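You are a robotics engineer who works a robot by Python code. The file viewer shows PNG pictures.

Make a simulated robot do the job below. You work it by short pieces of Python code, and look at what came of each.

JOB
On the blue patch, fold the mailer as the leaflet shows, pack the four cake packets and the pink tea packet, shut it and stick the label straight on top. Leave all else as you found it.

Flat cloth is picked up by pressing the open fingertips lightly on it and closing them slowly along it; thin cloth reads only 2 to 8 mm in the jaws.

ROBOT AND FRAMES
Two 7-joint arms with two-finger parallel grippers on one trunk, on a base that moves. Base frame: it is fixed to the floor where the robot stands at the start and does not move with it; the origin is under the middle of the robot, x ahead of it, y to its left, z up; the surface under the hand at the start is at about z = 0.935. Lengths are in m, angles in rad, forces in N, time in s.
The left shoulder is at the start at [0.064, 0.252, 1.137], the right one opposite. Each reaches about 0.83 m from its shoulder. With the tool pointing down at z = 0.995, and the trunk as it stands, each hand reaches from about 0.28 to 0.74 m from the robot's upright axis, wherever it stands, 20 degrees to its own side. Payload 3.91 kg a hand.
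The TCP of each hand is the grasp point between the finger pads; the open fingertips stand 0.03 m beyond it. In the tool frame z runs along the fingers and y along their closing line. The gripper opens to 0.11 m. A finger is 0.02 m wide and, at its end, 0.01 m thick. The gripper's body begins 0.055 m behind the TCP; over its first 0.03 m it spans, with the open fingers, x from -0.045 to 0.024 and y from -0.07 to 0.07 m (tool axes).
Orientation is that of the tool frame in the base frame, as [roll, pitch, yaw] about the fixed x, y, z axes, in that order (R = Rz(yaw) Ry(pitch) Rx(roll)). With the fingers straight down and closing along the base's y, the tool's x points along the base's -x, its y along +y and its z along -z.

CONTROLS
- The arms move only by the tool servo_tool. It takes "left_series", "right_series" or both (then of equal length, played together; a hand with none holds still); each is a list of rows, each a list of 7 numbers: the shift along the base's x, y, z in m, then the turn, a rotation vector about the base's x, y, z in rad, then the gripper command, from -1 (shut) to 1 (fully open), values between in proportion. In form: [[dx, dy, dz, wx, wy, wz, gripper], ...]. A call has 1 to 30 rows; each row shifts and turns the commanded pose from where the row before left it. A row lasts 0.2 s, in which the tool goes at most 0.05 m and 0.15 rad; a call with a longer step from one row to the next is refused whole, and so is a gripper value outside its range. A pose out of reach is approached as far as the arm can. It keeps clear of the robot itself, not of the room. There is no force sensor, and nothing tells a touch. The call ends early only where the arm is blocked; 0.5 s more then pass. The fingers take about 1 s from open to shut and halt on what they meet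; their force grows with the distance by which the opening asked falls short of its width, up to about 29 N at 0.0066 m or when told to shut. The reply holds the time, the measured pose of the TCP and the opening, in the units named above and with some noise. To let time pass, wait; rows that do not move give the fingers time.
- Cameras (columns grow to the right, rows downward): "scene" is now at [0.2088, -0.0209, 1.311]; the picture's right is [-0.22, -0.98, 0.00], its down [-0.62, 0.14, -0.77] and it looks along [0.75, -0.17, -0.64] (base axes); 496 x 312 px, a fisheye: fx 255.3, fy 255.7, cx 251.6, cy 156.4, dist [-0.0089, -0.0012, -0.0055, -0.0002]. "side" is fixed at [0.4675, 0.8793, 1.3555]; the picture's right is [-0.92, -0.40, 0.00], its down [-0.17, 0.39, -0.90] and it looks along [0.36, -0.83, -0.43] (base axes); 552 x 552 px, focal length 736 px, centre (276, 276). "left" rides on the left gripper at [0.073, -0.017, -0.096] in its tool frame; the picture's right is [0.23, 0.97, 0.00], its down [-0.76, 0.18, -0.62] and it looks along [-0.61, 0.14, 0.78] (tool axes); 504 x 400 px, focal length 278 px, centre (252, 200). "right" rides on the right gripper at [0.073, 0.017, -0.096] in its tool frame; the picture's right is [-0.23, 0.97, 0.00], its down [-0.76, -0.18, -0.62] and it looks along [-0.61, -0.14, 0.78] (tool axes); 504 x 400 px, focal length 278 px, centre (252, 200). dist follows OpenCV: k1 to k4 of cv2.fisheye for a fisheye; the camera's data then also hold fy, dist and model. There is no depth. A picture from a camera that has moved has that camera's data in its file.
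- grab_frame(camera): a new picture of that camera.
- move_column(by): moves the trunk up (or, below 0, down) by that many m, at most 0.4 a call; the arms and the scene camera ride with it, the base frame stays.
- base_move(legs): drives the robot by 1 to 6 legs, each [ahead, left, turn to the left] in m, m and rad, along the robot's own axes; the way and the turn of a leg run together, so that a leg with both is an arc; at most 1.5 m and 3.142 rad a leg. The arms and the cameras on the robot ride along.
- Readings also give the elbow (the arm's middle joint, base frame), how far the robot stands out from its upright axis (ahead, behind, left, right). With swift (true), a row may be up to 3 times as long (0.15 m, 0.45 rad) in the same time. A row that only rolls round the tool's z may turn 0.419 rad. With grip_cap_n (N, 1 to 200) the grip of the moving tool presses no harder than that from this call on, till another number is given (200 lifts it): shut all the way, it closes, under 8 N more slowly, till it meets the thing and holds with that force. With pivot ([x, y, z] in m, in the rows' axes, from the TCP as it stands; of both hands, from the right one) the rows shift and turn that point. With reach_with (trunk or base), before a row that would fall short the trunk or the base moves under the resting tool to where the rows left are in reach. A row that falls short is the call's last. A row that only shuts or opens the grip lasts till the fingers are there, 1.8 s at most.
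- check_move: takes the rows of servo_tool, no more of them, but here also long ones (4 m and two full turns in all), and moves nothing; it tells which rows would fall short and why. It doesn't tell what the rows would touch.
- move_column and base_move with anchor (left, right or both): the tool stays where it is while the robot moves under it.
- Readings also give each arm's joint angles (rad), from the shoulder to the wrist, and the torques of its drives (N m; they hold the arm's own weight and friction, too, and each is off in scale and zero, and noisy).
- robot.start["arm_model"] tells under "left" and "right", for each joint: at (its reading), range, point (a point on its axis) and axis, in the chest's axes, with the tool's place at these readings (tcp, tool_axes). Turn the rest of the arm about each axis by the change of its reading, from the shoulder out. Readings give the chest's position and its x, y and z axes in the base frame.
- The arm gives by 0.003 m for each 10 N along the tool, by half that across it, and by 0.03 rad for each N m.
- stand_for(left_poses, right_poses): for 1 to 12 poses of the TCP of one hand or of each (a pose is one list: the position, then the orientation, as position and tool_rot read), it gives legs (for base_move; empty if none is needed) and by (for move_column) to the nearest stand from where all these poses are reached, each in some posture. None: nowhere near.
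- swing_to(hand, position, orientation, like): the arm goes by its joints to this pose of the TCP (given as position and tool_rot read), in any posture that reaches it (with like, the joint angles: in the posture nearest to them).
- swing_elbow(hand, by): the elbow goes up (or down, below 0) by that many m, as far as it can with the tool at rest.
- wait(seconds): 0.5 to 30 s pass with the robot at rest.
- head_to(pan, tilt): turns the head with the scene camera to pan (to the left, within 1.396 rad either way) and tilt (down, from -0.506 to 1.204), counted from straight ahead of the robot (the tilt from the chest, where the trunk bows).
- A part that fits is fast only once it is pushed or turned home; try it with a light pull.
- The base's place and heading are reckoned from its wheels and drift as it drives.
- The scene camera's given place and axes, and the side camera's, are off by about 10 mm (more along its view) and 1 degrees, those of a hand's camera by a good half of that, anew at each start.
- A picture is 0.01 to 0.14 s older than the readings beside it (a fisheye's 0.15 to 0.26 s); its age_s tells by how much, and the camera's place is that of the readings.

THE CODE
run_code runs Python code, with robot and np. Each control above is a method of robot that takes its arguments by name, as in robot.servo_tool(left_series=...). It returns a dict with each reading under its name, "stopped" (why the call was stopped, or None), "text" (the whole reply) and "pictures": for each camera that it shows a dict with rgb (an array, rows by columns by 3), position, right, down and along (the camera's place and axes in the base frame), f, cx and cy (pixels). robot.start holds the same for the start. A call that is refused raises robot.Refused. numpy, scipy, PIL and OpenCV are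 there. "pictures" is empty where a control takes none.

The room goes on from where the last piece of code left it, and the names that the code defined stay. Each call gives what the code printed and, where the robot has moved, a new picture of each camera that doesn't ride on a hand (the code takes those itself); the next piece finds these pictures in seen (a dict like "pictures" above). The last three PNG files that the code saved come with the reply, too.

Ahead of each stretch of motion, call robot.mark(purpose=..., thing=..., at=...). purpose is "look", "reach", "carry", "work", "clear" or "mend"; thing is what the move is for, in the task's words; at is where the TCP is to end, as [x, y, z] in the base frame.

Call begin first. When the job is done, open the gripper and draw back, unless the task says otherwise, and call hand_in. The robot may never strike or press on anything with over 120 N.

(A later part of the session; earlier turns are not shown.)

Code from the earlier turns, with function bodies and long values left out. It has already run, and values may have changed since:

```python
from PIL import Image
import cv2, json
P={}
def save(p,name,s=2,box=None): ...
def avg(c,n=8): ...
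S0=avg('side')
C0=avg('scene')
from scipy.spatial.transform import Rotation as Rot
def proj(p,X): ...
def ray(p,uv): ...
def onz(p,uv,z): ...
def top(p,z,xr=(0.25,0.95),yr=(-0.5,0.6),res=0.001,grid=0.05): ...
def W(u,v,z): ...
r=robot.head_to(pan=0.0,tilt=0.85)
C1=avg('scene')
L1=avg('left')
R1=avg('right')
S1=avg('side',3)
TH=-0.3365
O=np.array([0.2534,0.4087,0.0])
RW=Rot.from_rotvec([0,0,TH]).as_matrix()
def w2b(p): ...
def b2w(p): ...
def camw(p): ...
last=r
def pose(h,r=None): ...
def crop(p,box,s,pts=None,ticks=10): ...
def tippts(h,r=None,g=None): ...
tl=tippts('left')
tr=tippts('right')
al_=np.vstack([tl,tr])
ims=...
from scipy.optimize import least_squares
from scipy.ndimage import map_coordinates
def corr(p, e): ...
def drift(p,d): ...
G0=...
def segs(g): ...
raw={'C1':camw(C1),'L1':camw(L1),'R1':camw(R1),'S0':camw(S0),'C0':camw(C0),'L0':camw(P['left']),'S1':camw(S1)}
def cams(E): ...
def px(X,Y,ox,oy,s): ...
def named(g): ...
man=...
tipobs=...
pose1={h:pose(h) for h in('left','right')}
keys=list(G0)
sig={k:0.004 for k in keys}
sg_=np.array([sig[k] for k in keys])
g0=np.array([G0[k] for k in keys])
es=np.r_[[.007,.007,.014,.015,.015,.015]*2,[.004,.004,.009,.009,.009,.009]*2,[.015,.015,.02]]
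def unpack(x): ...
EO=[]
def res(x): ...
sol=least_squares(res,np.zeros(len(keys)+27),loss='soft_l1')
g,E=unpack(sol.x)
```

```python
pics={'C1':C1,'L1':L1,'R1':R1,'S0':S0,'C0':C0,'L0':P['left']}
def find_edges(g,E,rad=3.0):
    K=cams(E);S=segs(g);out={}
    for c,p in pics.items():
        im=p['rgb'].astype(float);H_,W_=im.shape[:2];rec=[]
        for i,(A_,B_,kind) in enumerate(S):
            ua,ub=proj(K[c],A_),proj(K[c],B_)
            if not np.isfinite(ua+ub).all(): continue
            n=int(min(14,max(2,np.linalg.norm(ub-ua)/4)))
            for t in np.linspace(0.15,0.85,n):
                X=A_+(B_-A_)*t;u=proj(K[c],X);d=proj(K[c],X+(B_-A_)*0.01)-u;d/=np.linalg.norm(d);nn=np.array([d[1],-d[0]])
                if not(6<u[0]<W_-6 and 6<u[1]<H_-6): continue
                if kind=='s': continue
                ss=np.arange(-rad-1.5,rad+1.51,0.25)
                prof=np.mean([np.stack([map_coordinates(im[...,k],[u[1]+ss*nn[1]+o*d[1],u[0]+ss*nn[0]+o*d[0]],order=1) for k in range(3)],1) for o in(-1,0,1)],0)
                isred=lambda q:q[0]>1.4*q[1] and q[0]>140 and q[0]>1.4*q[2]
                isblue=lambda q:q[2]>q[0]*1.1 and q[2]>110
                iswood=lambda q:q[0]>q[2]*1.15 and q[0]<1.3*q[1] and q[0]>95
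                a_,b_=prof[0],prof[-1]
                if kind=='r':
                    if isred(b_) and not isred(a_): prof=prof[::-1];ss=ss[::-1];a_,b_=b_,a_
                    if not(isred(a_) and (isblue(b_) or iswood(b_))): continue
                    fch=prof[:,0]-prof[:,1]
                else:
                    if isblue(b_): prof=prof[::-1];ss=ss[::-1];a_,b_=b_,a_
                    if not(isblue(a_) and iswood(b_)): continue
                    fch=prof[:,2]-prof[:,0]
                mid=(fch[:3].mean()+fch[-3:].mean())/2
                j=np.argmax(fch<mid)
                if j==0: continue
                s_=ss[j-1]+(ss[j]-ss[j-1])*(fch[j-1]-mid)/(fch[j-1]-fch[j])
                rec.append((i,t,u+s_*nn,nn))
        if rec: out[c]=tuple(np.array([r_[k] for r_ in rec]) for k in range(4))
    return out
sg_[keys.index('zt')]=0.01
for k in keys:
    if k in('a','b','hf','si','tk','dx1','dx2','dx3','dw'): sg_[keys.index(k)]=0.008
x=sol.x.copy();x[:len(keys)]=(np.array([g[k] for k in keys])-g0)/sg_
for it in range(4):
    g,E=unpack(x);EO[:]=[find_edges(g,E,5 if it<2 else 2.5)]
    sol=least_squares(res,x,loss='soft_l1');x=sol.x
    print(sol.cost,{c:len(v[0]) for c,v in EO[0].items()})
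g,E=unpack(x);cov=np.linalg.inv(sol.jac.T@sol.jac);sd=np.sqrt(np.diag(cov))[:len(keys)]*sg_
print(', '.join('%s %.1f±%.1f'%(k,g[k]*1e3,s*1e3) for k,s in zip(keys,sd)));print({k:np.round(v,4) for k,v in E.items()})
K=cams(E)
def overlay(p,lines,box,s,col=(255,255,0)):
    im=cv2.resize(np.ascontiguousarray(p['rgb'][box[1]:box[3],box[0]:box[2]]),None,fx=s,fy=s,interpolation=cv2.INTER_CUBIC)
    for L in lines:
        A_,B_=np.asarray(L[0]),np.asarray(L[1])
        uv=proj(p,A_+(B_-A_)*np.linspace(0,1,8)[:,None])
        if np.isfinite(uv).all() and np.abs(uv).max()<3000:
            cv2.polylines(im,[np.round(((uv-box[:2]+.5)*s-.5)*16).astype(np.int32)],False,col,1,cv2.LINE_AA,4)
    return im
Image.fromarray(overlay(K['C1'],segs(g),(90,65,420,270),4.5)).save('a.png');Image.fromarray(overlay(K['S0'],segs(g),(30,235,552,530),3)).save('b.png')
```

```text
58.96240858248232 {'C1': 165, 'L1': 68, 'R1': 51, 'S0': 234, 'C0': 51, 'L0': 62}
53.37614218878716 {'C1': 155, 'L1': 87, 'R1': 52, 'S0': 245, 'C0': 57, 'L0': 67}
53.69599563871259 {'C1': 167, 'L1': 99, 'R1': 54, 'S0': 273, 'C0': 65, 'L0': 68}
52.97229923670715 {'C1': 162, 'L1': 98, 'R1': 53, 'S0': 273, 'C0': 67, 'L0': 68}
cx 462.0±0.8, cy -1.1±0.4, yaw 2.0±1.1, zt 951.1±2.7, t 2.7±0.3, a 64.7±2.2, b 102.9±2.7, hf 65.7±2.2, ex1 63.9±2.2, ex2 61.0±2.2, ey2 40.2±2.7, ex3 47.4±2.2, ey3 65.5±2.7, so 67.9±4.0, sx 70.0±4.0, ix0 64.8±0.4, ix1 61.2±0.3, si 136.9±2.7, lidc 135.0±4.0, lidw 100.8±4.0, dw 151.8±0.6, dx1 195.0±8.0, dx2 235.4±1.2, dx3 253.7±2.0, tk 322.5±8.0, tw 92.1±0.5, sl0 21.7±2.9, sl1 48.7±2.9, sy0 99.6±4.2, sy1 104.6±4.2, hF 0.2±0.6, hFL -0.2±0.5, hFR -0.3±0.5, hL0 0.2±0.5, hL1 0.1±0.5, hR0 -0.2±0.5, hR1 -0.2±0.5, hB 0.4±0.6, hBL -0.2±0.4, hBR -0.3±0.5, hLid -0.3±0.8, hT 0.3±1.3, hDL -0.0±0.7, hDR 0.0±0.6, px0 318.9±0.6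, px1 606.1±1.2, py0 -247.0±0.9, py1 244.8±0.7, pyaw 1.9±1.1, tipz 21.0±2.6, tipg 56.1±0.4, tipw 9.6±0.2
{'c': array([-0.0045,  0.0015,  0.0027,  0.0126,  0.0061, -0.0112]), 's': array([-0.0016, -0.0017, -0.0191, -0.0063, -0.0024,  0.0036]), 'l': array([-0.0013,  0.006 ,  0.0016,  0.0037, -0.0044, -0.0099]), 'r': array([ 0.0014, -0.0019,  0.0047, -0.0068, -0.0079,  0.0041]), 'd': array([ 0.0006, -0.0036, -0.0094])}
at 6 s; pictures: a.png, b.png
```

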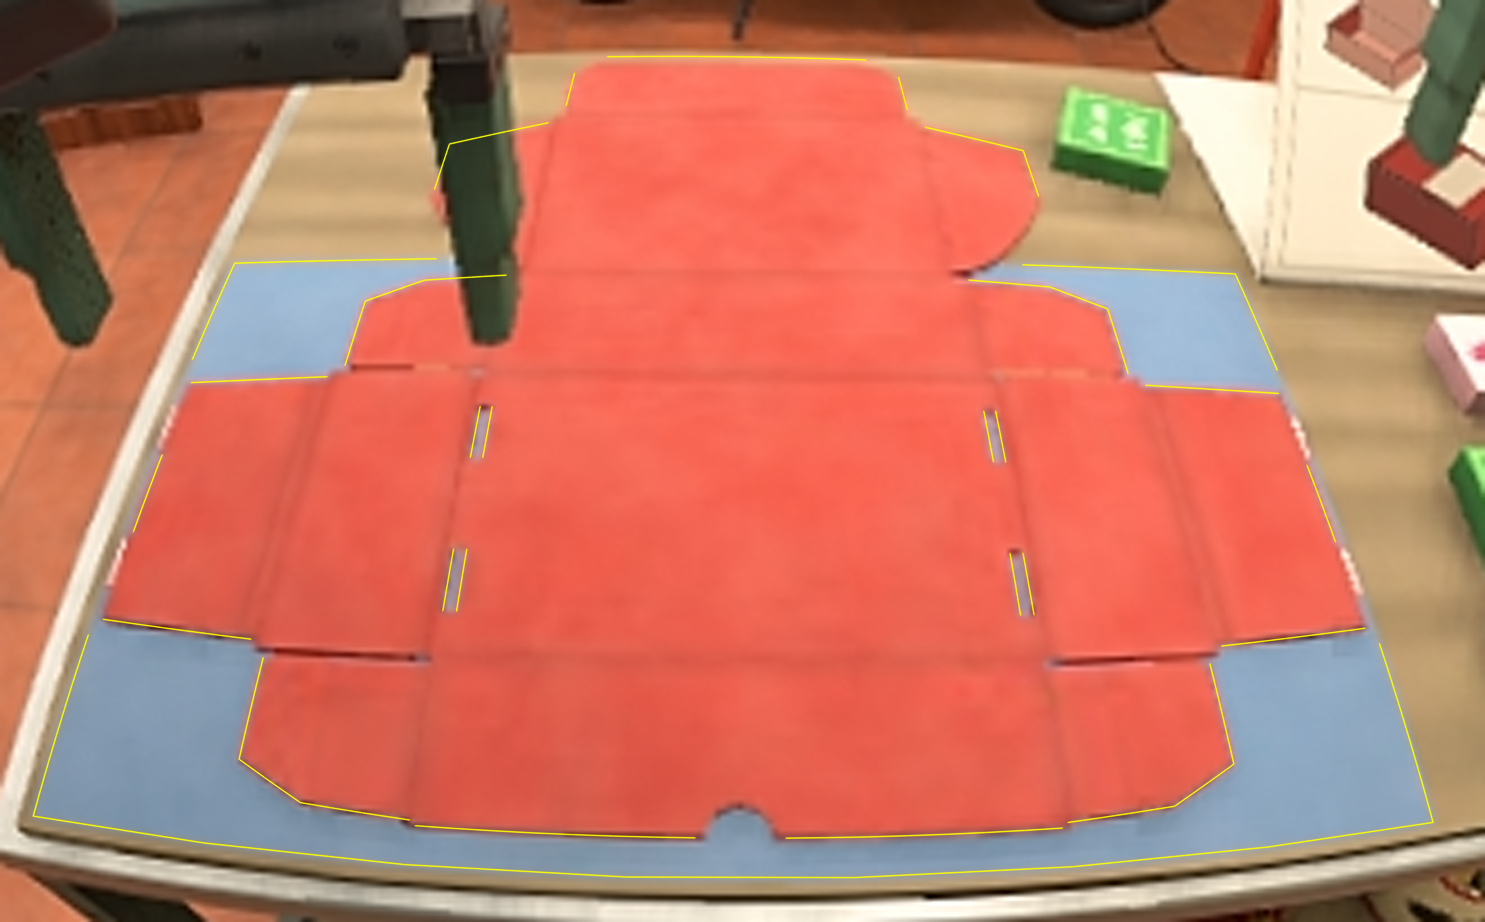

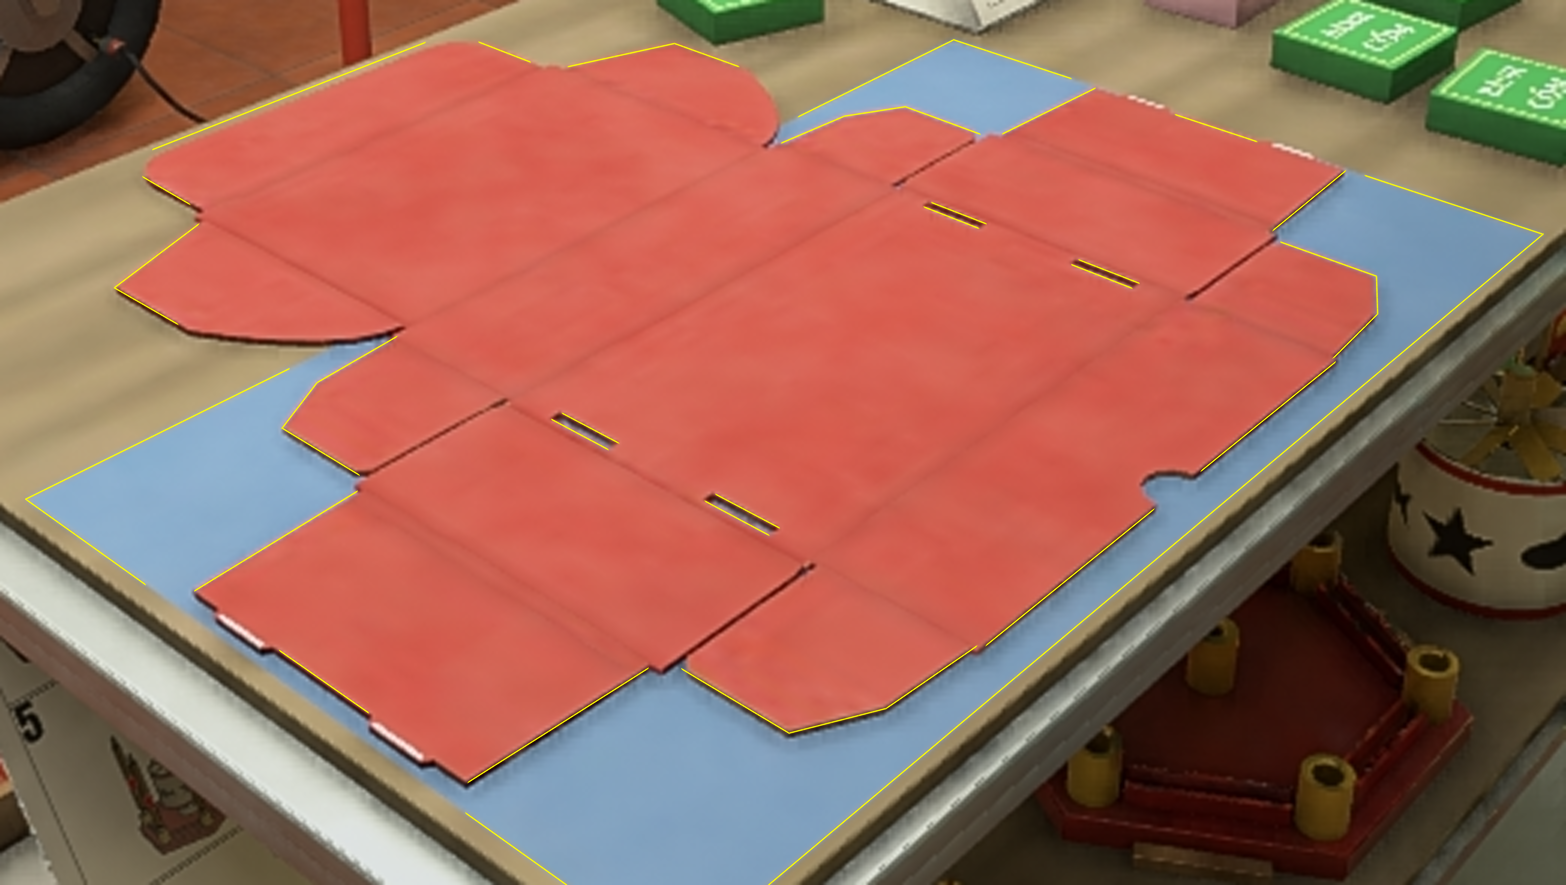

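```python
from scipy.spatial.transform import Slerp
R0_=np.diag([-1.,1,-1])
def ori(yaw=0,left=0,back=0):
    "yaw about z first; then wrist leans toward the robot (back) and to the left, degrees"
    return (Rot.from_euler('x',-left,degrees=True)*Rot.from_euler('y',-back,degrees=True)*Rot.from_euler('z',yaw,degrees=True)).as_matrix()@R0_
cmd={h:[*pose(h),0.11] for h in('left','right')}
for h in cmd: cmd[h][1]=ori()
TIP=0.03
def at(pt,R,gap,off=(0,0,None)):
    "TCP pose that puts the tool point off at pt"
    o=np.array([off[0],off[1],TIP if off[2] is None else off[2]])
    return [np.array(pt,float)-R@o,R,gap]
def nsteps(a,b,v,w):
    return max(1,int(np.ceil(np.linalg.norm(b[0]-a[0])/v-1e-6)),int(np.ceil(Rot.from_matrix(b[1]@a[1].T).magnitude()/w-1e-6)))
def lin(a,b,n=None,v=0.035,w=0.12):
    n=n or nsteps(a,b,v,w);rv=Rot.from_matrix(b[1]@a[1].T).as_rotvec()
    return [[a[0]+(b[0]-a[0])*t,Rot.from_rotvec(rv*t).as_matrix()@a[1],a[2]+(b[2]-a[2])*t] for t in np.arange(1,n+1)/n]
def thru(a,keys_,v=0.035,w=0.12):
    out=[]
    for k in keys_:
        out+=lin(a,k,k[3] if len(k)>3 else None,v,w);a=k
    return out
def rows_of(h,seq,a=None):
    a=a or cmd[h];rows=[]
    for b in seq:
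        rows.append([*map(float,RW@(b[0]-a[0])),*map(float,RW@Rot.from_matrix(b[1]@a[1].T).as_rotvec()),float(np.clip(b[2]/0.055-1,-1,1))]);a=b
    return rows
def pad(L,R):
    n=max(len(L or[]),len(R or[]))
    return [None if not s else list(s)+[s[-1]]*(n-len(s)) for s in(L,R)]
def check(L=None,R=None):
    L,R=pad(L,R);kw={}
    n=max(len(L or[]),len(R or[]));idx=list(range(n)) if n<=30 else sorted(set(np.round(np.linspace(0,n-1,30)).astype(int)))
    if L: kw['left_series']=rows_of('left',[L[i] for i in idx])
    if R: kw['right_series']=rows_of('right',[R[i] for i in idx])
    t=robot.check_move(**kw)['text'];print('CHECK:',t);return t
def status(hs=('left','right')):
    for h in hs:
        p,R=pose(h);e=Rot.from_matrix(R@cmd[h][1].T).as_rotvec()
        print(h,'p',np.round(p,4),'err mm',np.round((p-cmd[h][0])*1e3,1),'rot',np.round(e,3),'gap',last[h+'_finger_gap'],'q',last[h+'_joint angles'],'tq',last[h+'_joint torques'])
def go(L=None,R=None,quiet=False,**kw):
    global last
    L,R=pad(L,R);n=max(len(L or[]),len(R or[]));nc=-(-n//30);m=-(-n//nc)
    for i in range(0,n,m):
        a={}
        if L: a['left_series']=rows_of('left',L[i:i+m])
        if R: a['right_series']=rows_of('right',R[i:i+m])
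        last=robot.servo_tool(**a,**kw)
        if L: cmd['left']=list(L[i:i+m][-1][:3])
        if R: cmd['right']=list(R[i:i+m][-1][:3])
        if last['stopped']:
            print('STOPPED',last['stopped'],last['text']);status()
            for h,s in(('left',L),('right',R)):
                if s: cmd[h][:2]=pose(h)
            return False
    if not quiet: print('t',last['clock']);status([h for h,s in(('left',L),('right',R)) if s])
    return True
def mark(purpose,thing,k): robot.mark(purpose=purpose,thing=thing,at=[float(v) for v in w2b(k[0])])
ZT=0.942;BX,BY=0.462,-0.001
Lk=at([BX+0.005,BY+0.045,ZT+0.025],ori(0,left=25),0.0)
Rr=ori(90,back=12);print(np.round(Rr,2))
Rk=at([BX-0.131-0.008,BY-0.06,ZT+0.025],Rr,0.06,(0,0.03,None))
n=max(nsteps(cmd['left'],Lk,.035,.12),nsteps(cmd['right'],Rk,.035,.12));print(n,Rk[0])
check(lin(cmd['left'],Lk,n),lin(cmd['right'],Rk,n))
```

```text
[[-0.   -0.98  0.21]
 [-1.    0.    0.  ]
 [-0.   -0.21 -0.98]]
14 [ 0.34610708 -0.061       1.00258178]
CHECK: right hand would fall short: row 12, 13, 14 (row 12: joint 2 at its end (1 is at the shoulder); short by 0.017 m and 0.087 rad; another posture of the arm reaches the last pose; with reach_with the robot looks for a place from which the rows are in reach)
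at 6 s; pictures: scene, side
```

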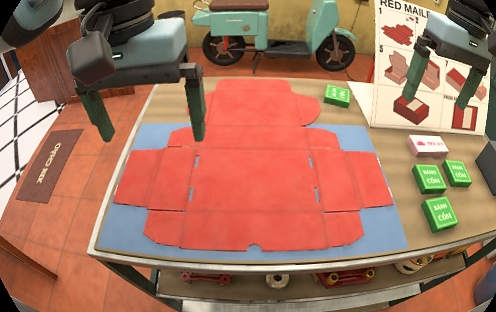

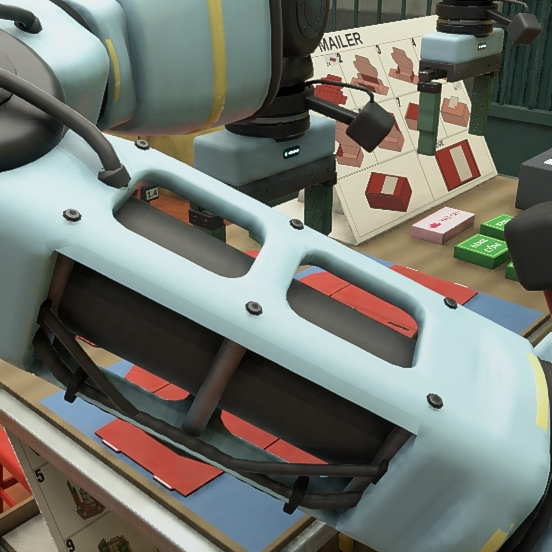

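```python
AM=robot.start['arm_model']
def chest(r=None):
    r=r or last
    Rc=np.array(r['chest axes']).T;U,_,Vt=np.linalg.svd(Rc)
    return b2w(r['chest position']),RW.T@(U@Vt)
def rotm(a,t):
    K_=np.array([[0,-a[2],a[1]],[a[2],0,-a[0]],[-a[1],a[0],0]]);return np.eye(3)+np.sin(t)*K_+(1-np.cos(t))*K_@K_
AMn={h:dict(at=np.array(m['at']),rg=np.array(m['range']),pt=np.array(m['point']),ax=np.array(m['axis'])/np.linalg.norm(m['axis'],axis=1)[:,None],tcp=np.array(m['tcp']),R=Rot.from_matrix(np.array(m['tool_axes']).T).as_matrix()) for h,m in AM.items()}
def fk(h,q,ch=None):
    m=AMn[h];t,R=ch or chest();pts=[];axs=[]
    for i in range(7):
        pts.append(R@m['pt'][i]+t);axs.append(R@m['ax'][i])
        Ri=rotm(m['ax'][i],q[i]-m['at'][i]);t=t+R@(m['pt'][i]-Ri@m['pt'][i]);R=R@Ri
    p=R@m['tcp']+t;pts=np.array(pts);axs=np.array(axs)
    J=np.vstack([np.cross(axs,p-pts).T,axs.T])
    return p,R@m['R'],pts,J
for h in('left','right'):
    p,R,pts,J=fk(h,last[h+'_joint angles']);print(p-pose(h)[0],Rot.from_matrix(R@pose(h)[1].T).magnitude(),pts[3],b2w(last[h+'_elbow']))
def ik(h,p,R,q0,ch=None,it=60,ns=0.0):
    q=np.array(q0,float);rg=AMn[h]['rg'];ch=ch or chest()
    for i in range(it):
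        pp,RR,pts,J=fk(h,q,ch);e=np.r_[p-pp,0.3*Rot.from_matrix(R@RR.T).as_rotvec()];J=J*np.array([1,1,1,.3,.3,.3])[:,None]
        if np.linalg.norm(e)<2e-4: break
        dq=J.T@np.linalg.solve(J@J.T+1e-4*np.eye(6),e);dq*=min(1,0.4/np.abs(dq).max())
        q=np.clip(q+dq,rg[:,0],rg[:,1])
    return q,np.linalg.norm(e),pts
def family(h,k,n=60,seed=0):
    rng=np.random.default_rng(seed);rg=AMn[h]['rg'];out=[]
    for i in range(n):
        q,e,pts=ik(h,k[0],k[1],rng.uniform(rg[:,0],rg[:,1]))
        if e<1e-3: out.append((q,pts[3],np.min(np.minimum(q-rg[:,0],rg[:,1]-q))))
    return sorted(out,key=lambda o:o[1][2])
for q,el,m in family('right',Rk,70): print(np.round(q,2),np.round(el,2),round(m,2))
```

```text
[-7.25551621e-05 -7.18699320e-04  9.74859611e-04] 0.0033313509184503057 [0.31984936 0.4168452  1.27444717] [0.318606   0.41571391 1.2733    ]
[ 0.0004255  -0.00013729  0.00029323] 0.00291294305700677 [ 0.22131278 -0.44936299  1.35439981] [ 0.22058676 -0.44555387  1.3523    ]
[ 1.81  0.35 -1.18  2.31 -1.74  2.01 -2.87] [ 0.38 -0.34  1.08] 0.0
[ 1.81  0.35 -1.18  2.31 -1.74  2.01 -2.87] [ 0.38 -0.34  1.08] 0.0
[ 1.81  0.35 -1.18  2.31  1.4  -2.01  0.28] [ 0.38 -0.34  1.08] 0.0
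[ 1.81  0.35 -1.18  2.31  1.4  -2.01  0.28] [ 0.38 -0.34  1.08] 0.0
[ 1.81  0.35 -1.18  2.31  1.4  -2.01  0.28] [ 0.38 -0.34  1.08] 0.0
[ 1.86  0.37 -1.22  2.31  1.42 -1.96  0.28] [ 0.38 -0.34  1.09] 0.05
[ 1.89  0.38 -1.25  2.31  1.44 -1.92  0.29] [ 0.38 -0.35  1.1 ] 0.08
[ 1.96  0.4  -1.31  2.31 -1.67  1.85 -2.84] [ 0.38 -0.35  1.12] 0.15
[ 2.51  0.4  -1.81  2.31  1.66 -1.31  0.3 ] [ 0.35 -0.35  1.27] 0.2
[ 2.71  0.34 -1.99  2.31  1.75 -1.1   0.27] [ 0.32 -0.34  1.33] 0.2
[ 2.71  0.34 -1.99  2.31 -1.39  1.1  -2.87] [ 0.32 -0.33  1.33] 0.13
[ 2.83  0.28 -2.09  2.31  1.81 -0.97  0.24] [ 0.3  -0.32  1.36] 0.14
[ 2.84  0.27 -2.1   2.31  1.82 -0.96  0.23] [ 0.3  -0.32  1.36] 0.13
[ 2.97  0.19 -2.21  2.31  1.91 -0.81  0.18] [ 0.28 -0.29  1.39] 0.0
[ 2.97  0.19 -2.21  2.31  1.91 -0.81  0.18] [ 0.28 -0.29  1.39] 0.0
at 6 s; pictures: none, as the robot has not moved
```

```python
Rk1=at([BX-0.131-0.008,BY-0.09,ZT+0.10],Rr,0.11,(0,0.03,None))
fam=family('right',Rk1,60)
for q,el,m in fam: print(np.round(q,2),np.round(el,2),round(m,2))
qa=np.array(last['right_joint angles'])
qb,e,_=ik('right',Rk1[0],Rk1[1],[2.3,0.42,-1.62,2.3,1.6,-1.55,0.3]);print(qb,e)
for t in np.linspace(0,1,11):
    p,R,pts,J=fk('right',qa+(qb-qa)*t);print(round(t,1),np.round(p,2),np.round(R[:,2],2),'el',np.round(pts[3],2),'wr',np.round(pts[5],2))
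```

```text
[ 2.01  0.43 -1.07  2.3  -1.47  2.01 -2.88] [ 0.38 -0.37  1.14] 0.0
[ 2.01  0.43 -1.07  2.3  -1.47  2.01 -2.88] [ 0.38 -0.37  1.14] 0.0
[ 2.01  0.43 -1.07  2.3   1.67 -2.01  0.26] [ 0.38 -0.37  1.14] 0.0
[ 2.01  0.43 -1.07  2.3   1.67 -2.01  0.26] [ 0.38 -0.37  1.14] 0.0
[ 2.1   0.47 -1.16  2.3  -1.44  1.91 -2.89] [ 0.37 -0.38  1.17] 0.09
[ 2.1   0.47 -1.16  2.3   1.7  -1.91  0.25] [ 0.37 -0.38  1.17] 0.1
[ 2.58  0.55 -1.63  2.3   1.86 -1.47  0.16] [ 0.32 -0.4   1.29] 0.22
[ 2.63  0.54 -1.68  2.3   1.88 -1.42  0.14] [ 0.31 -0.4   1.3 ] 0.21
[ 2.82  0.51 -1.87  2.3   1.95 -1.26  0.08] [ 0.29 -0.39  1.34] 0.15
[ 2.9   0.48 -1.95  2.3   2.   -1.18  0.05] [ 0.27 -0.38  1.36] 0.07
[ 2.41848507  0.54416901 -1.47403983  2.29870733  1.80311001 -1.61059782
  0.19555522] 0.00016191917556780582
0.0 [ 0.48 -0.28  1.14] [-0.  0. -1.] el [ 0.22 -0.45  1.35] wr [ 0.48 -0.28  1.33]
0.1 [ 0.45 -0.37  1.16] [ 0.07  0.04 -1.  ] el [ 0.15 -0.5   1.34] wr [ 0.44 -0.38  1.35]
0.2 [ 0.42 -0.43  1.15] [ 0.12  0.13 -0.98] el [ 0.1  -0.54  1.3 ] wr [ 0.39 -0.45  1.33]
0.3 [ 0.4  -0.44  1.12] [ 0.15  0.25 -0.96] el [ 0.07 -0.57  1.24] wr [ 0.37 -0.49  1.3 ]
0.4 [ 0.39 -0.42  1.08] [ 0.15  0.38 -0.91] el [ 0.08 -0.58  1.18] wr [ 0.36 -0.5   1.26]
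0.5 [ 0.4  -0.37  1.06] [ 0.12  0.49 -0.87] el [ 0.11 -0.58  1.13] wr [ 0.38 -0.47  1.23]
0.6 [ 0.41 -0.31  1.06] [ 0.06  0.53 -0.84] el [ 0.16 -0.57  1.1 ] wr [ 0.4  -0.41  1.22]
0.7 [ 0.41 -0.23  1.07] [ 0.    0.51 -0.86] el [ 0.23 -0.54  1.1 ] wr [ 0.41 -0.33  1.23]
0.8 [ 0.39 -0.16  1.08] [-0.01  0.4  -0.92] el [ 0.28 -0.5   1.13] wr [ 0.39 -0.24  1.25]
0.9 [ 0.37 -0.11  1.08] [ 0.06  0.22 -0.97] el [ 0.33 -0.45  1.18] wr [ 0.36 -0.16  1.27]
1.0 [ 0.35 -0.09  1.08] [ 0.21  0.   -0.98] el [ 0.34 -0.4   1.25] wr [ 0.31 -0.09  1.26]
at 6 s; pictures: none, as the robot has not moved
```

```python
def swing(h,k,like=None):
    global last
    kw={} if like is None else dict(like=[float(v) for v in like])
    last=robot.swing_to(hand=h,position=[float(v) for v in w2b(k[0])],orientation=[float(v) for v in Rot.from_matrix(RW@k[1]).as_euler('xyz')],**kw)
    cmd[h][0],cmd[h][1]=k[0].copy(),k[1].copy();print(last['stopped'],last['clock']);status([h])
mark('reach','mailer front wall',Rk)
swing('right',Rk1,qb)
n=max(nsteps(cmd['left'],Lk,.035,.12),nsteps(cmd['right'],Rk,.035,.12),6)
Ls,Rs=lin(cmd['left'],Lk,n),lin(cmd['right'],Rk,n)
check(Ls,Rs)
obs={}
def snap(name,cs=('scene','left','right','side'),n=3):
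    o={c:camw(avg(c,n)) for c in cs};o['r']=last;obs[name]=o;return o
o=snap('h0')
```

```text
None 12.0
right p [ 0.3462 -0.091   1.0776] err mm [ 0.1 -0.   0. ] rot [-0.001 -0.001  0.005] gap 0.1099 q [2.424, 0.545, -1.464, 2.297, 1.812, -1.618, 0.192] tq [12.04, -0.2, 6.49, -3.37, -0.27, -0.07, 0.0]
CHECK: every row is in reach
at 12 s; pictures: scene, side
```

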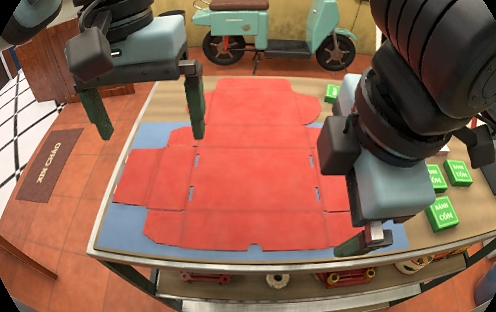

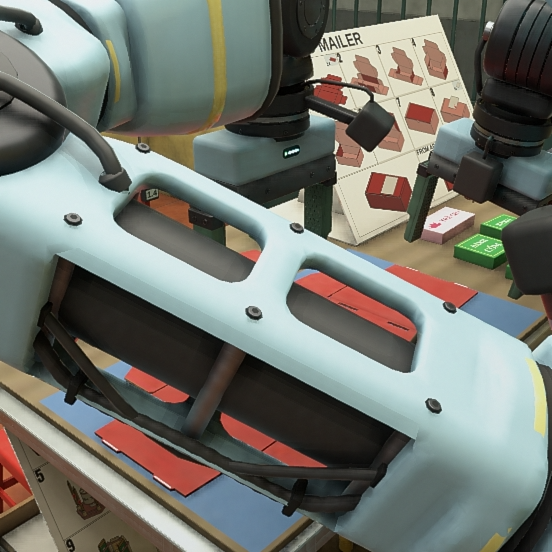

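```python
mark('reach','mailer front wall',Rk)
go(Ls,Rs)
o=snap('h1')
save(o['left'],'a.png',2.5,(0,0,504,330));save(o['right'],'b.png',2.5,(0,0,504,330));save(obs['h0']['right'],'c.png',2.5,(0,0,504,330))
```

```text
t 13.7
left p [0.4661 0.0582 0.9951] err mm [-0.9  1.5  0.9] rot [ 0.002  0.001 -0.001] gap 0.0 q [2.138, 0.621, -1.63, 1.897, 1.799, -1.133, 1.236] tq [17.09, 1.42, 8.57, 0.9, -0.19, 0.51, 0.12]
right p [ 0.3472 -0.0617  1.002 ] err mm [ 1.1 -0.7 -0.6] rot [-0.004  0.004  0.005] gap 0.0602 q [2.279, 0.429, -1.63, 2.314, 1.573, -1.517, 0.307] tq [13.34, 0.91, 7.1, -1.78, -0.14, 0.07, 0.04]
at 14 s; pictures: scene, side, a.png, b.png, c.png
```

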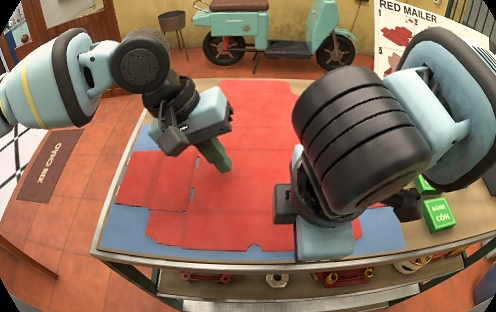

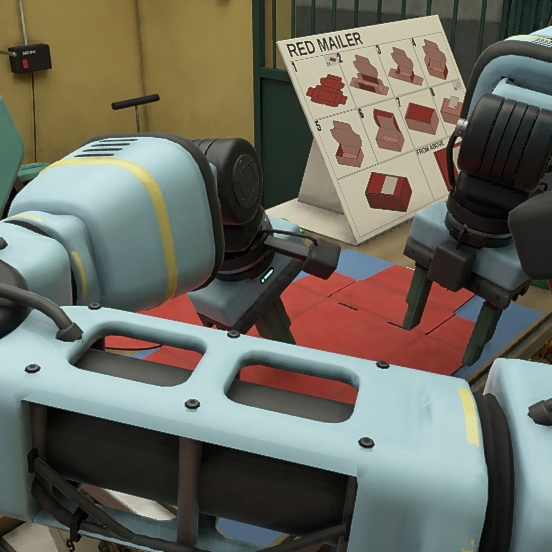

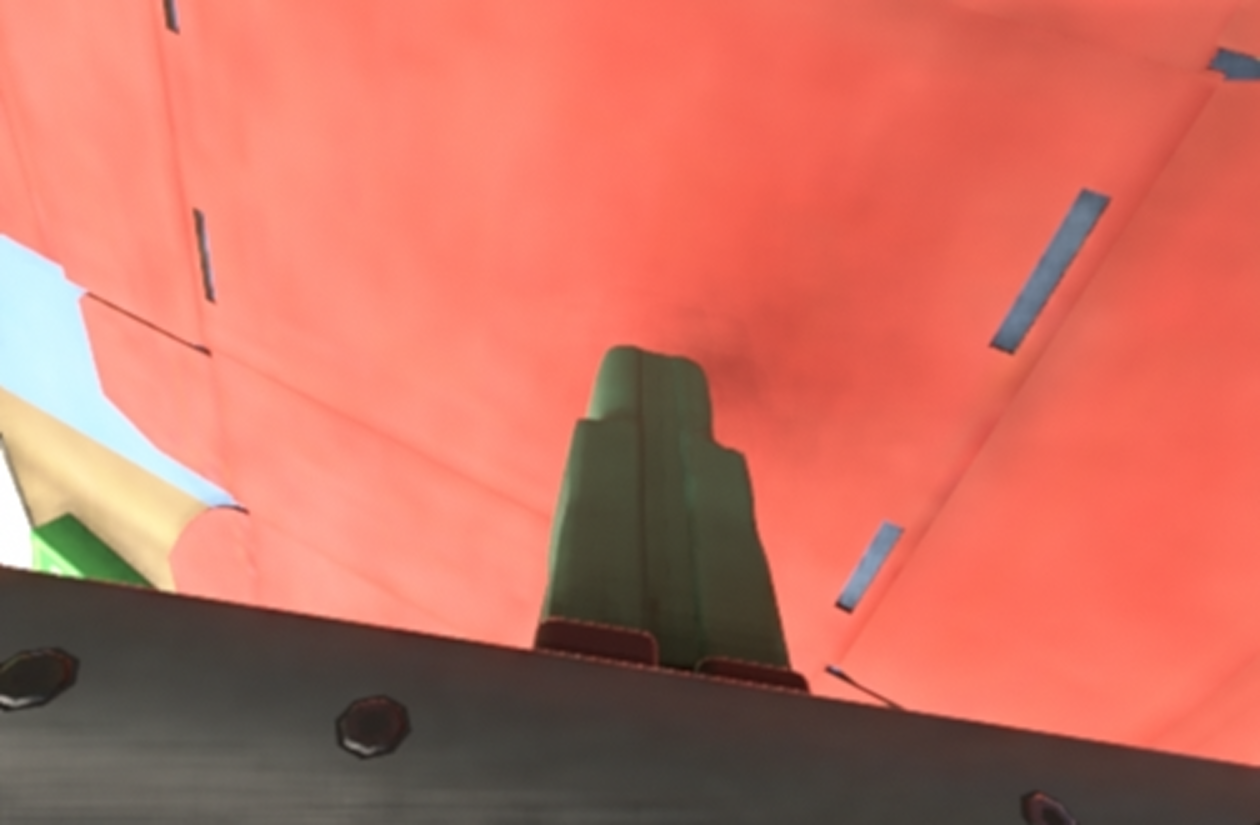

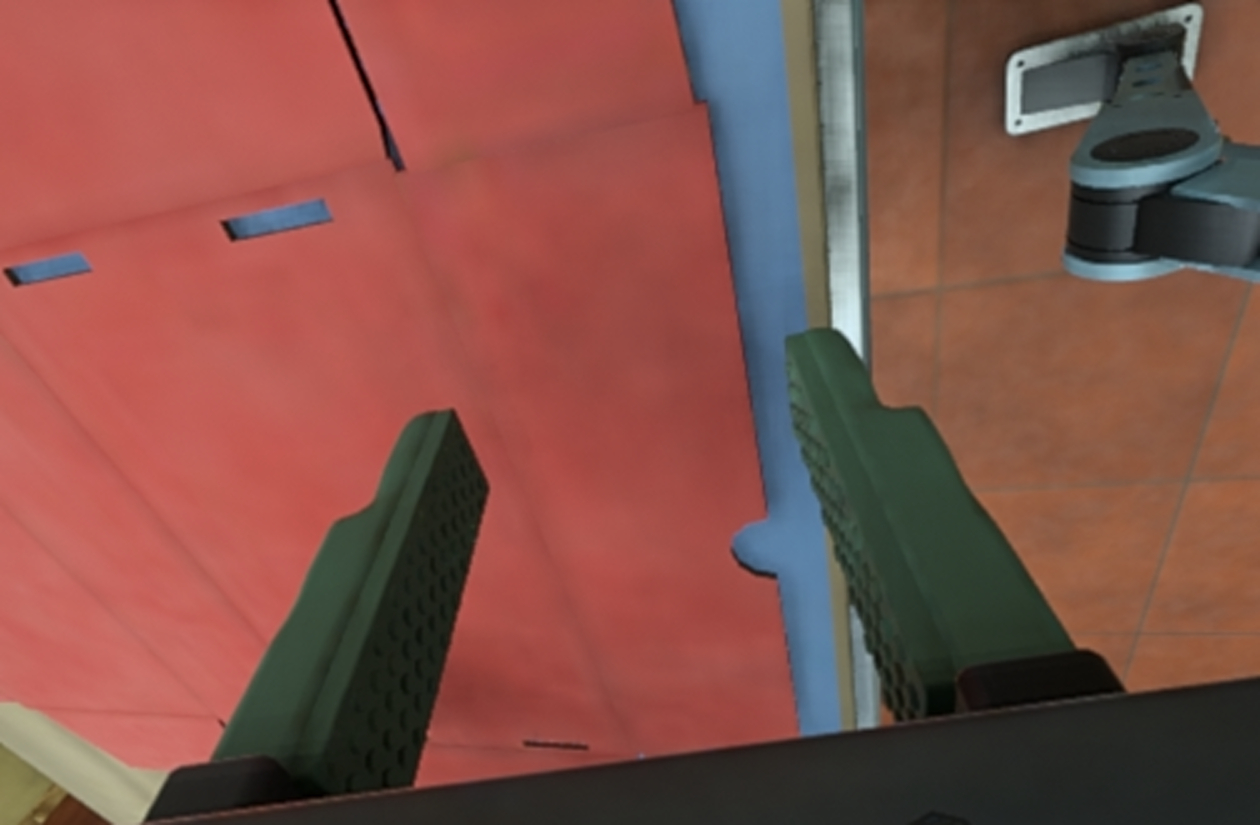

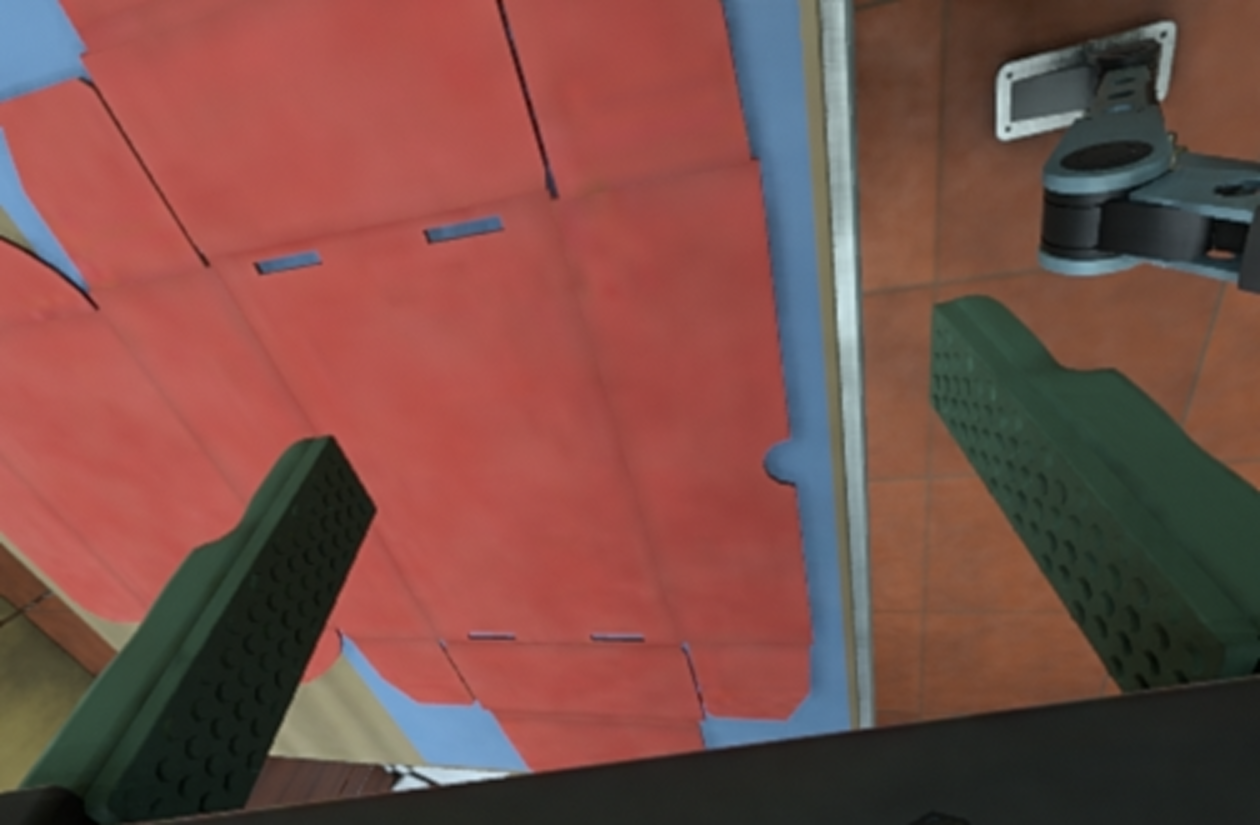

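```python
raw.update(R2=obs['h0']['right'],R3=obs['h1']['right'],L3=obs['h1']['left'],C3=obs['h1']['scene'],S3=obs['h1']['side'])
pics.update(R2=raw['R2'],R3=raw['R3'],L3=raw['L3'],C3=raw['C3'])
def cams(E):
    K={}
    for n,p in raw.items():
        q=corr(p,E[n[0].lower()])
        K[n]=drift(q,E['d']) if (n[0]=='S' or n[1]=='0') else q
    return K
_named=named
def named(g):
    N=_named(g);c,s=np.cos(g['yaw']),np.sin(g['yaw'])
    B=lambda x,y,h=0:np.array([g['cx']+c*x-s*y,g['cy']+s*x+c*y,g['zt']+g['t']+h])
    for sg in(1,-1):
        for fx in(1,-1):
            for i in'01':
                for j in'01': N['c%d%d%s%s'%(sg,fx,i,j)]=B(fx*g['sl'+i],sg*g['sy'+j])
    return N
def match(cam,pts,K,N):
    d={}
    for uv in pts:
        uv=px(*uv,0,0,2.5);ks=[k for k in N if k[0]=='c'];dist=[np.linalg.norm(proj(K[cam],N[k])-uv) for k in ks]
        i=np.nanargmin(dist);d[ks[i]]=uv;print(cam,ks[i],np.round(proj(K[cam],N[ks[i]])-uv,1),end='; ')
    print();return d
K=cams(E);N=named(g)
man['L3']={k:px(*v,0,0,2.5) for k,v in {'c1-110':(1083,189),'c1-111':(1110,197),'c1-101':(1013,353),'c1-100':(989,346),'c1100':(884,522),'c1101':(903,527),'c1111':(850,613),'c1110':(834,607),'c-1101':(193,209),'c-1100':(203,210),'c-1110':(215,303),'c-1111':(206,300)}.items()}
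man['R3']={k:px(*v,0,0,2.5) for k,v in {'c-1-101':(219,221),'c-1-111':(326,199),'c-1-110':(333,220),'c-1-100':(230,241),'c-1111':(3,269),'c-1101':(84,252),'c-1100':(92,269),'c-1110':(15,287),'slotFL':(555,745)}.items()}
man['R2']={k:px(*v,0,0,2.5) for k,v in {'c-1-101':(424,231),'c-1-111':(500,216),'c-1-110':(504,231),'c-1-100':(429,244),'c-1111':(253,263),'c-1101':(319,252),'c-1100':(322,264),'c-1110':(260,276),'slotFL':(617,638),'slotBL':(491,636)}.items()}
for c in('L3','R3','R2'): print(c,np.round([proj(K[c],N[k])-uv for k,uv in man[c].items()],1).tolist())
for k,s in(('tipz',0.02),('zt',0.02),('tk',0.02)):
    i=keys.index(k);x[i]*=sg_[i]/s;sg_[i]=s
for it in range(4):
    g,E=unpack(x);EO[:]=[find_edges(g,E,5 if it<3 else 2.5)] if it else []
    sol=least_squares(res,x,loss='soft_l1');x=sol.x;print(sol.cost)
g,E=unpack(x);cov=np.linalg.inv(sol.jac.T@sol.jac);sd=np.sqrt(np.diag(cov))[:len(keys)]*sg_
print(', '.join('%s %.1f±%.1f'%(k,g[k]*1e3,s*1e3) for k,s in zip(keys,sd) if k[0]!='h' or k=='hf'));print({k:np.round(v,4) for k,v in E.items()})
K=cams(E);N=named(g)
for c in('L3','R3','R2'): print(c,np.round([proj(K[c],N[k])-uv for k,uv in man[c].items()],1).tolist())
Image.fromarray(top(K['C1'],g['zt']+g['t'],xr=(0.30,0.80),yr=(-0.27,0.27),res=0.0005,grid=0.02)).save('a.png')
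Image.fromarray(top(K['R2'],g['zt']+g['t'],xr=(0.30,0.65),yr=(-0.2,0.27),res=0.0004,grid=0.02)).save('b.png')
Image.fromarray(top(K['S0'],g['zt']+g['t'],xr=(0.30,0.80),yr=(-0.27,0.27),res=0.0005,grid=0.02)).save('c.png')
```

```text
L3 [[-11.3, -1.9], [-9.4, -0.8], [-7.8, -2.0], [-8.9, -3.4], [-8.0, -2.5], [-6.9, -0.5], [-5.8, -1.8], [-7.1, -3.2], [-6.5, -2.9], [-5.2, -0.9], [-4.6, -1.9], [-5.9, -3.1]]
R3 [[-2.2, 2.3], [-5.1, 2.4], [-3.2, 3.6], [-1.3, 3.2], [-2.2, 1.8], [-4.2, 2.0], [-1.4, 3.2], [-0.9, 2.1], [-1.0, -0.3]]
R2 [[0.8, -0.4], [-0.0, -0.0], [0.6, 0.3], [1.3, 0.4], [1.4, -0.4], [-0.4, -0.6], [1.3, 0.1], [1.7, -0.3], [0.8, -1.0], [1.2, -1.1]]
61.846473775370434
164.05961373349388
199.7922757865623
184.26929394553463
cx 462.8±0.4, cy -0.1±0.3, yaw 5.2±1.1, zt 943.0±0.5, t 2.2±0.3, a 64.2±2.2, b 103.3±2.7, hf 65.7±2.2, ex1 63.6±2.2, ex2 61.0±2.2, ey2 40.2±2.7, ex3 47.9±2.2, ey3 64.8±2.7, so 67.9±4.0, sx 70.0±4.0, ix0 64.6±0.3, ix1 61.0±0.2, si 136.1±2.8, lidc 134.8±4.0, lidw 99.7±4.1, dw 150.1±0.4, dx1 195.0±8.0, dx2 237.0±0.9, dx3 260.7±2.2, tk 322.6±20.0, tw 94.4±3.7, sl0 21.3±0.1, sl1 49.0±0.2, sy0 100.0±0.2, sy1 104.2±0.2, px0 319.5±0.3, px1 606.1±0.6, py0 -245.5±0.2, py1 245.7±0.5, pyaw 6.2±1.2, tipz 27.0±0.8, tipg 55.1±0.4, tipw 9.4±0.2
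{'c': array([-0.0042,  0.0051,  0.0101,  0.0093,  0.0026, -0.0144]), 's': array([ 0.0002,  0.0053, -0.0158, -0.0078, -0.0048,  0.0005]), 'l': array([-0.0012,  0.0024,  0.0086,  0.0076, -0.0028, -0.0118]), 'r': array([-0.0019, -0.0034,  0.0115,  0.0037,  0.008 ,  0.0097]), 'd': array([ 0.0018, -0.0032, -0.0096])}
L3 [[-0.1, -0.3], [-0.2, 0.0], [-0.5, 0.3], [0.1, -0.4], [0.4, -0.9], [0.1, 0.4], [0.1, 0.1], [0.0, -0.7], [-0.3, -1.3], [0.1, 0.3], [0.3, 0.2], [-0.2, -0.6]]
R3 [[-0.2, 0.8], [-1.3, 0.3], [-0.2, -0.0], [-0.2, 0.3], [-2.1, 1.2], [-2.2, 0.9], [-0.6, 0.8], [-1.7, 0.4], [-0.2, -0.2]]
R2 [[0.9, -0.4], [1.0, -0.3], [1.2, -1.0], [0.9, -0.5], [0.9, 0.1], [0.0, -0.4], [1.2, -0.6], [0.7, -0.6], [0.5, -0.6], [0.5, -0.0]]
at 14 s; pictures: a.png, b.png, c.png
```

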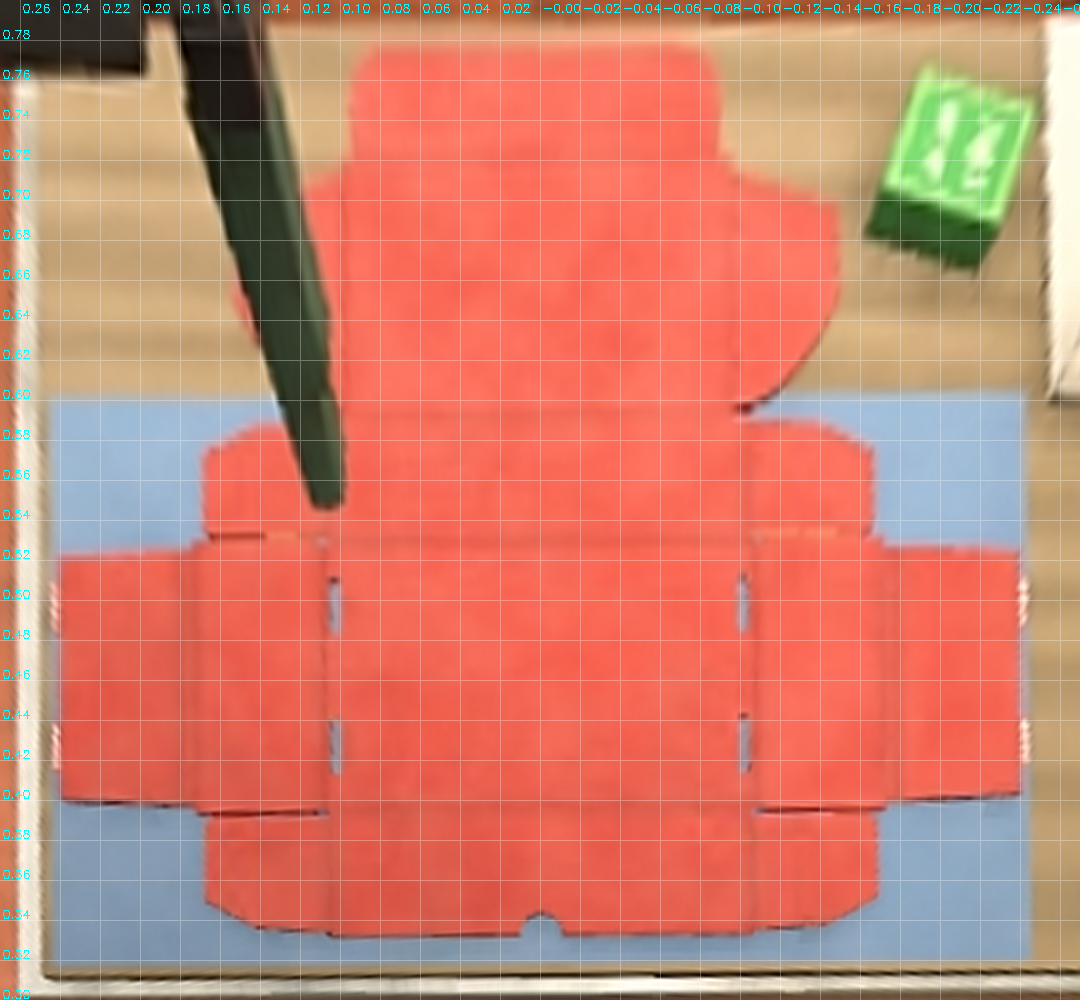

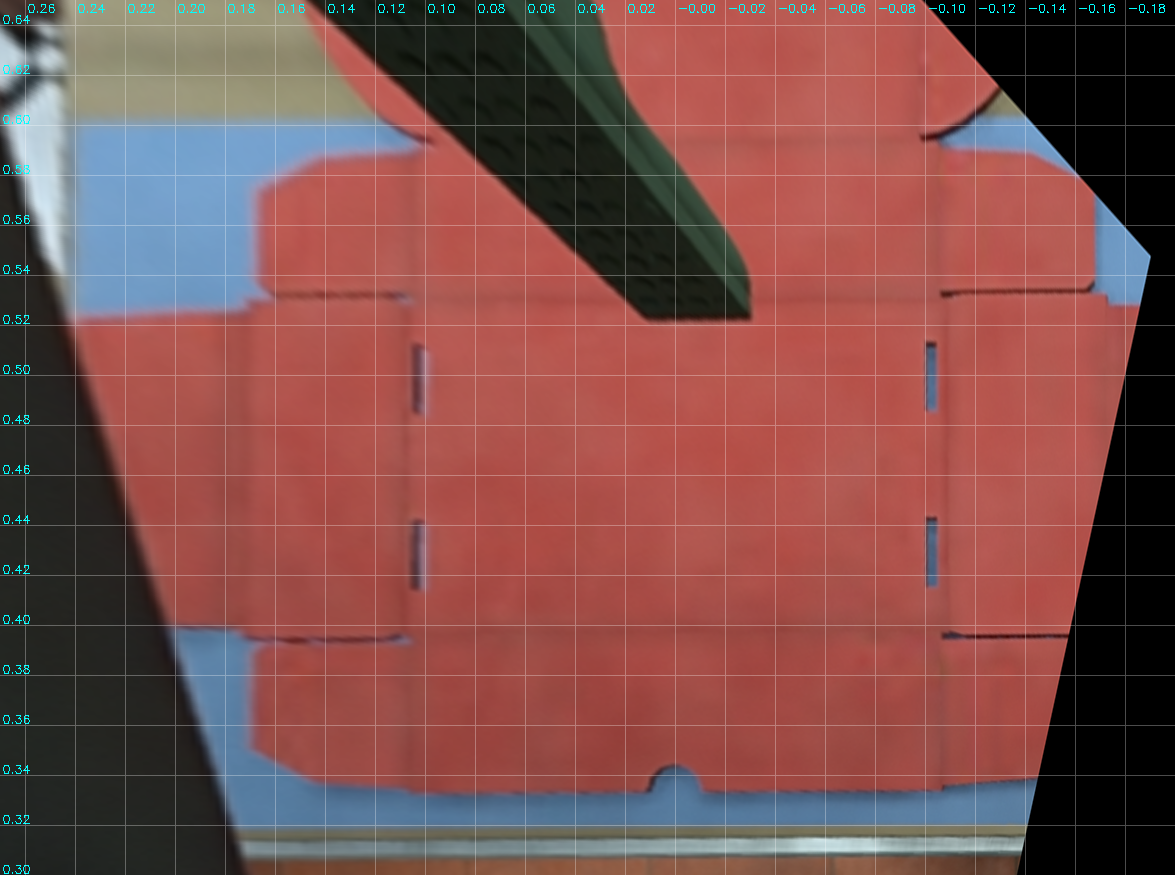

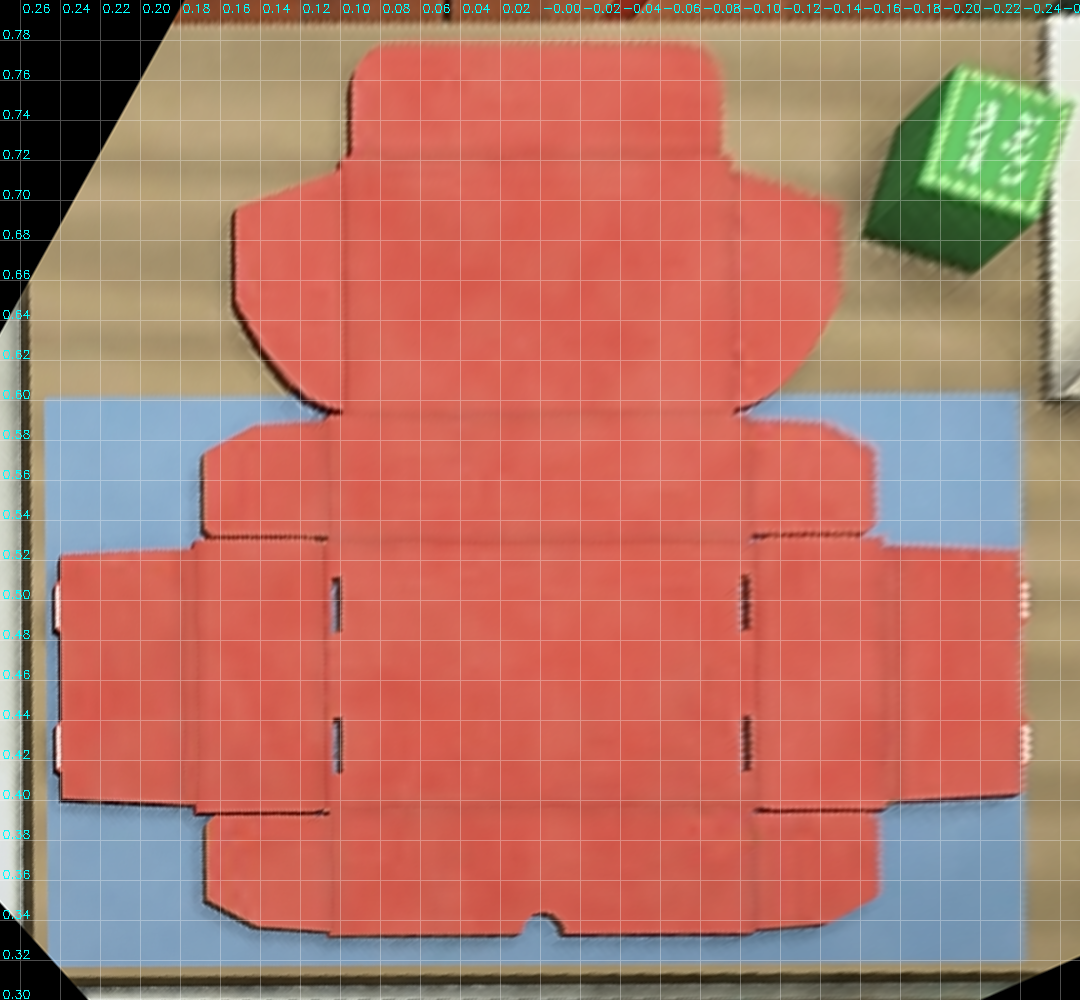

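```python
ZT=0.943;BX,BY=0.4628,-0.0003;TIP=0.027;TB=0.0024
def wrench(h,r0,r1=None):
    r1=r1 or last
    p,R,pts,J=fk(h,r1[h+'_joint angles']);d=np.array(r1[h+'_joint torques'])-np.array(r0[h+'_joint torques'])
    return d
def tipz(h,side=0):
    p,R=pose(h);return p+R@[0,side*last[h+'_finger_gap']/2,TIP]
RL=ori(0,left=22);Rr=ori(90,back=3)
Lk=at([BX+0.005,BY+0.052,ZT+TB+0.003+0.003],RL,0.0)
Rk=at([BX-0.130-0.005,BY-0.062,ZT+0.004],Rr,0.10,(0,0.05,None))
mark('reach','mailer front wall',Rk)
go(lin(cmd['left'],Lk,4),lin(cmd['right'],Rk,4))
r_free=last
print(tipz('left'),tipz('right',1))
def dz(h,d,gap=None):
    k=[cmd[h][0]+np.array([0,0,d]),cmd[h][1],cmd[h][2] if gap is None else gap];return k
go([dz('left',-0.0035)],[dz('right',-0.002)])
print(tipz('left'),tipz('right',1),wrench('left',r_free),wrench('right',r_free))
```

```text
t 14.9
left p [0.4677 0.0606 0.9782] err mm [-0.1 -1.2  1.8] rot [-0.002  0.001 -0.003] gap 0.0 q [2.128, 0.606, -1.658, 1.89, 1.761, -1.148, 1.248] tq [16.97, 0.95, 7.12, 0.69, -0.24, -0.1, 0.18]
right p [ 0.3773 -0.0627  0.9783] err mm [ 1.  -0.4  1.7] rot [ 0.    -0.001  0.003] gap 0.1004 q [2.192, 0.454, -1.653, 2.145, 1.635, -1.491, 0.113] tq [14.09, 0.54, 7.38, -1.26, -0.09, 0.14, 0.1]
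[0.46765488 0.05047713 0.95318247] [ 0.32859618 -0.06290806  0.9486497 ]
t 15.4
left p [0.4667 0.0615 0.9765] err mm [-1.1 -0.3  3.6] rot [-0.004  0.    -0.003] gap 0.0 q [2.126, 0.606, -1.658, 1.89, 1.758, -1.147, 1.248] tq [14.05, 0.87, 5.64, 0.87, -0.48, 0.03, 0.17]
right p [ 0.377  -0.0628  0.9779] err mm [ 0.7 -0.5  3.3] rot [ 0.    -0.001  0.003] gap 0.0998 q [2.19, 0.456, -1.653, 2.147, 1.634, -1.489, 0.112] tq [13.08, 0.0, 7.1, -1.46, 0.15, 0.08, 0.04]
[0.46662278 0.0513286  0.95150282] [ 0.32861258 -0.06300613  0.94826577] [-2.92 -0.08 -1.48  0.18 -0.24  0.13 -0.01] [-1.01 -0.54 -0.28 -0.2   0.24 -0.06 -0.06]
at 15 s; pictures: scene, side
```

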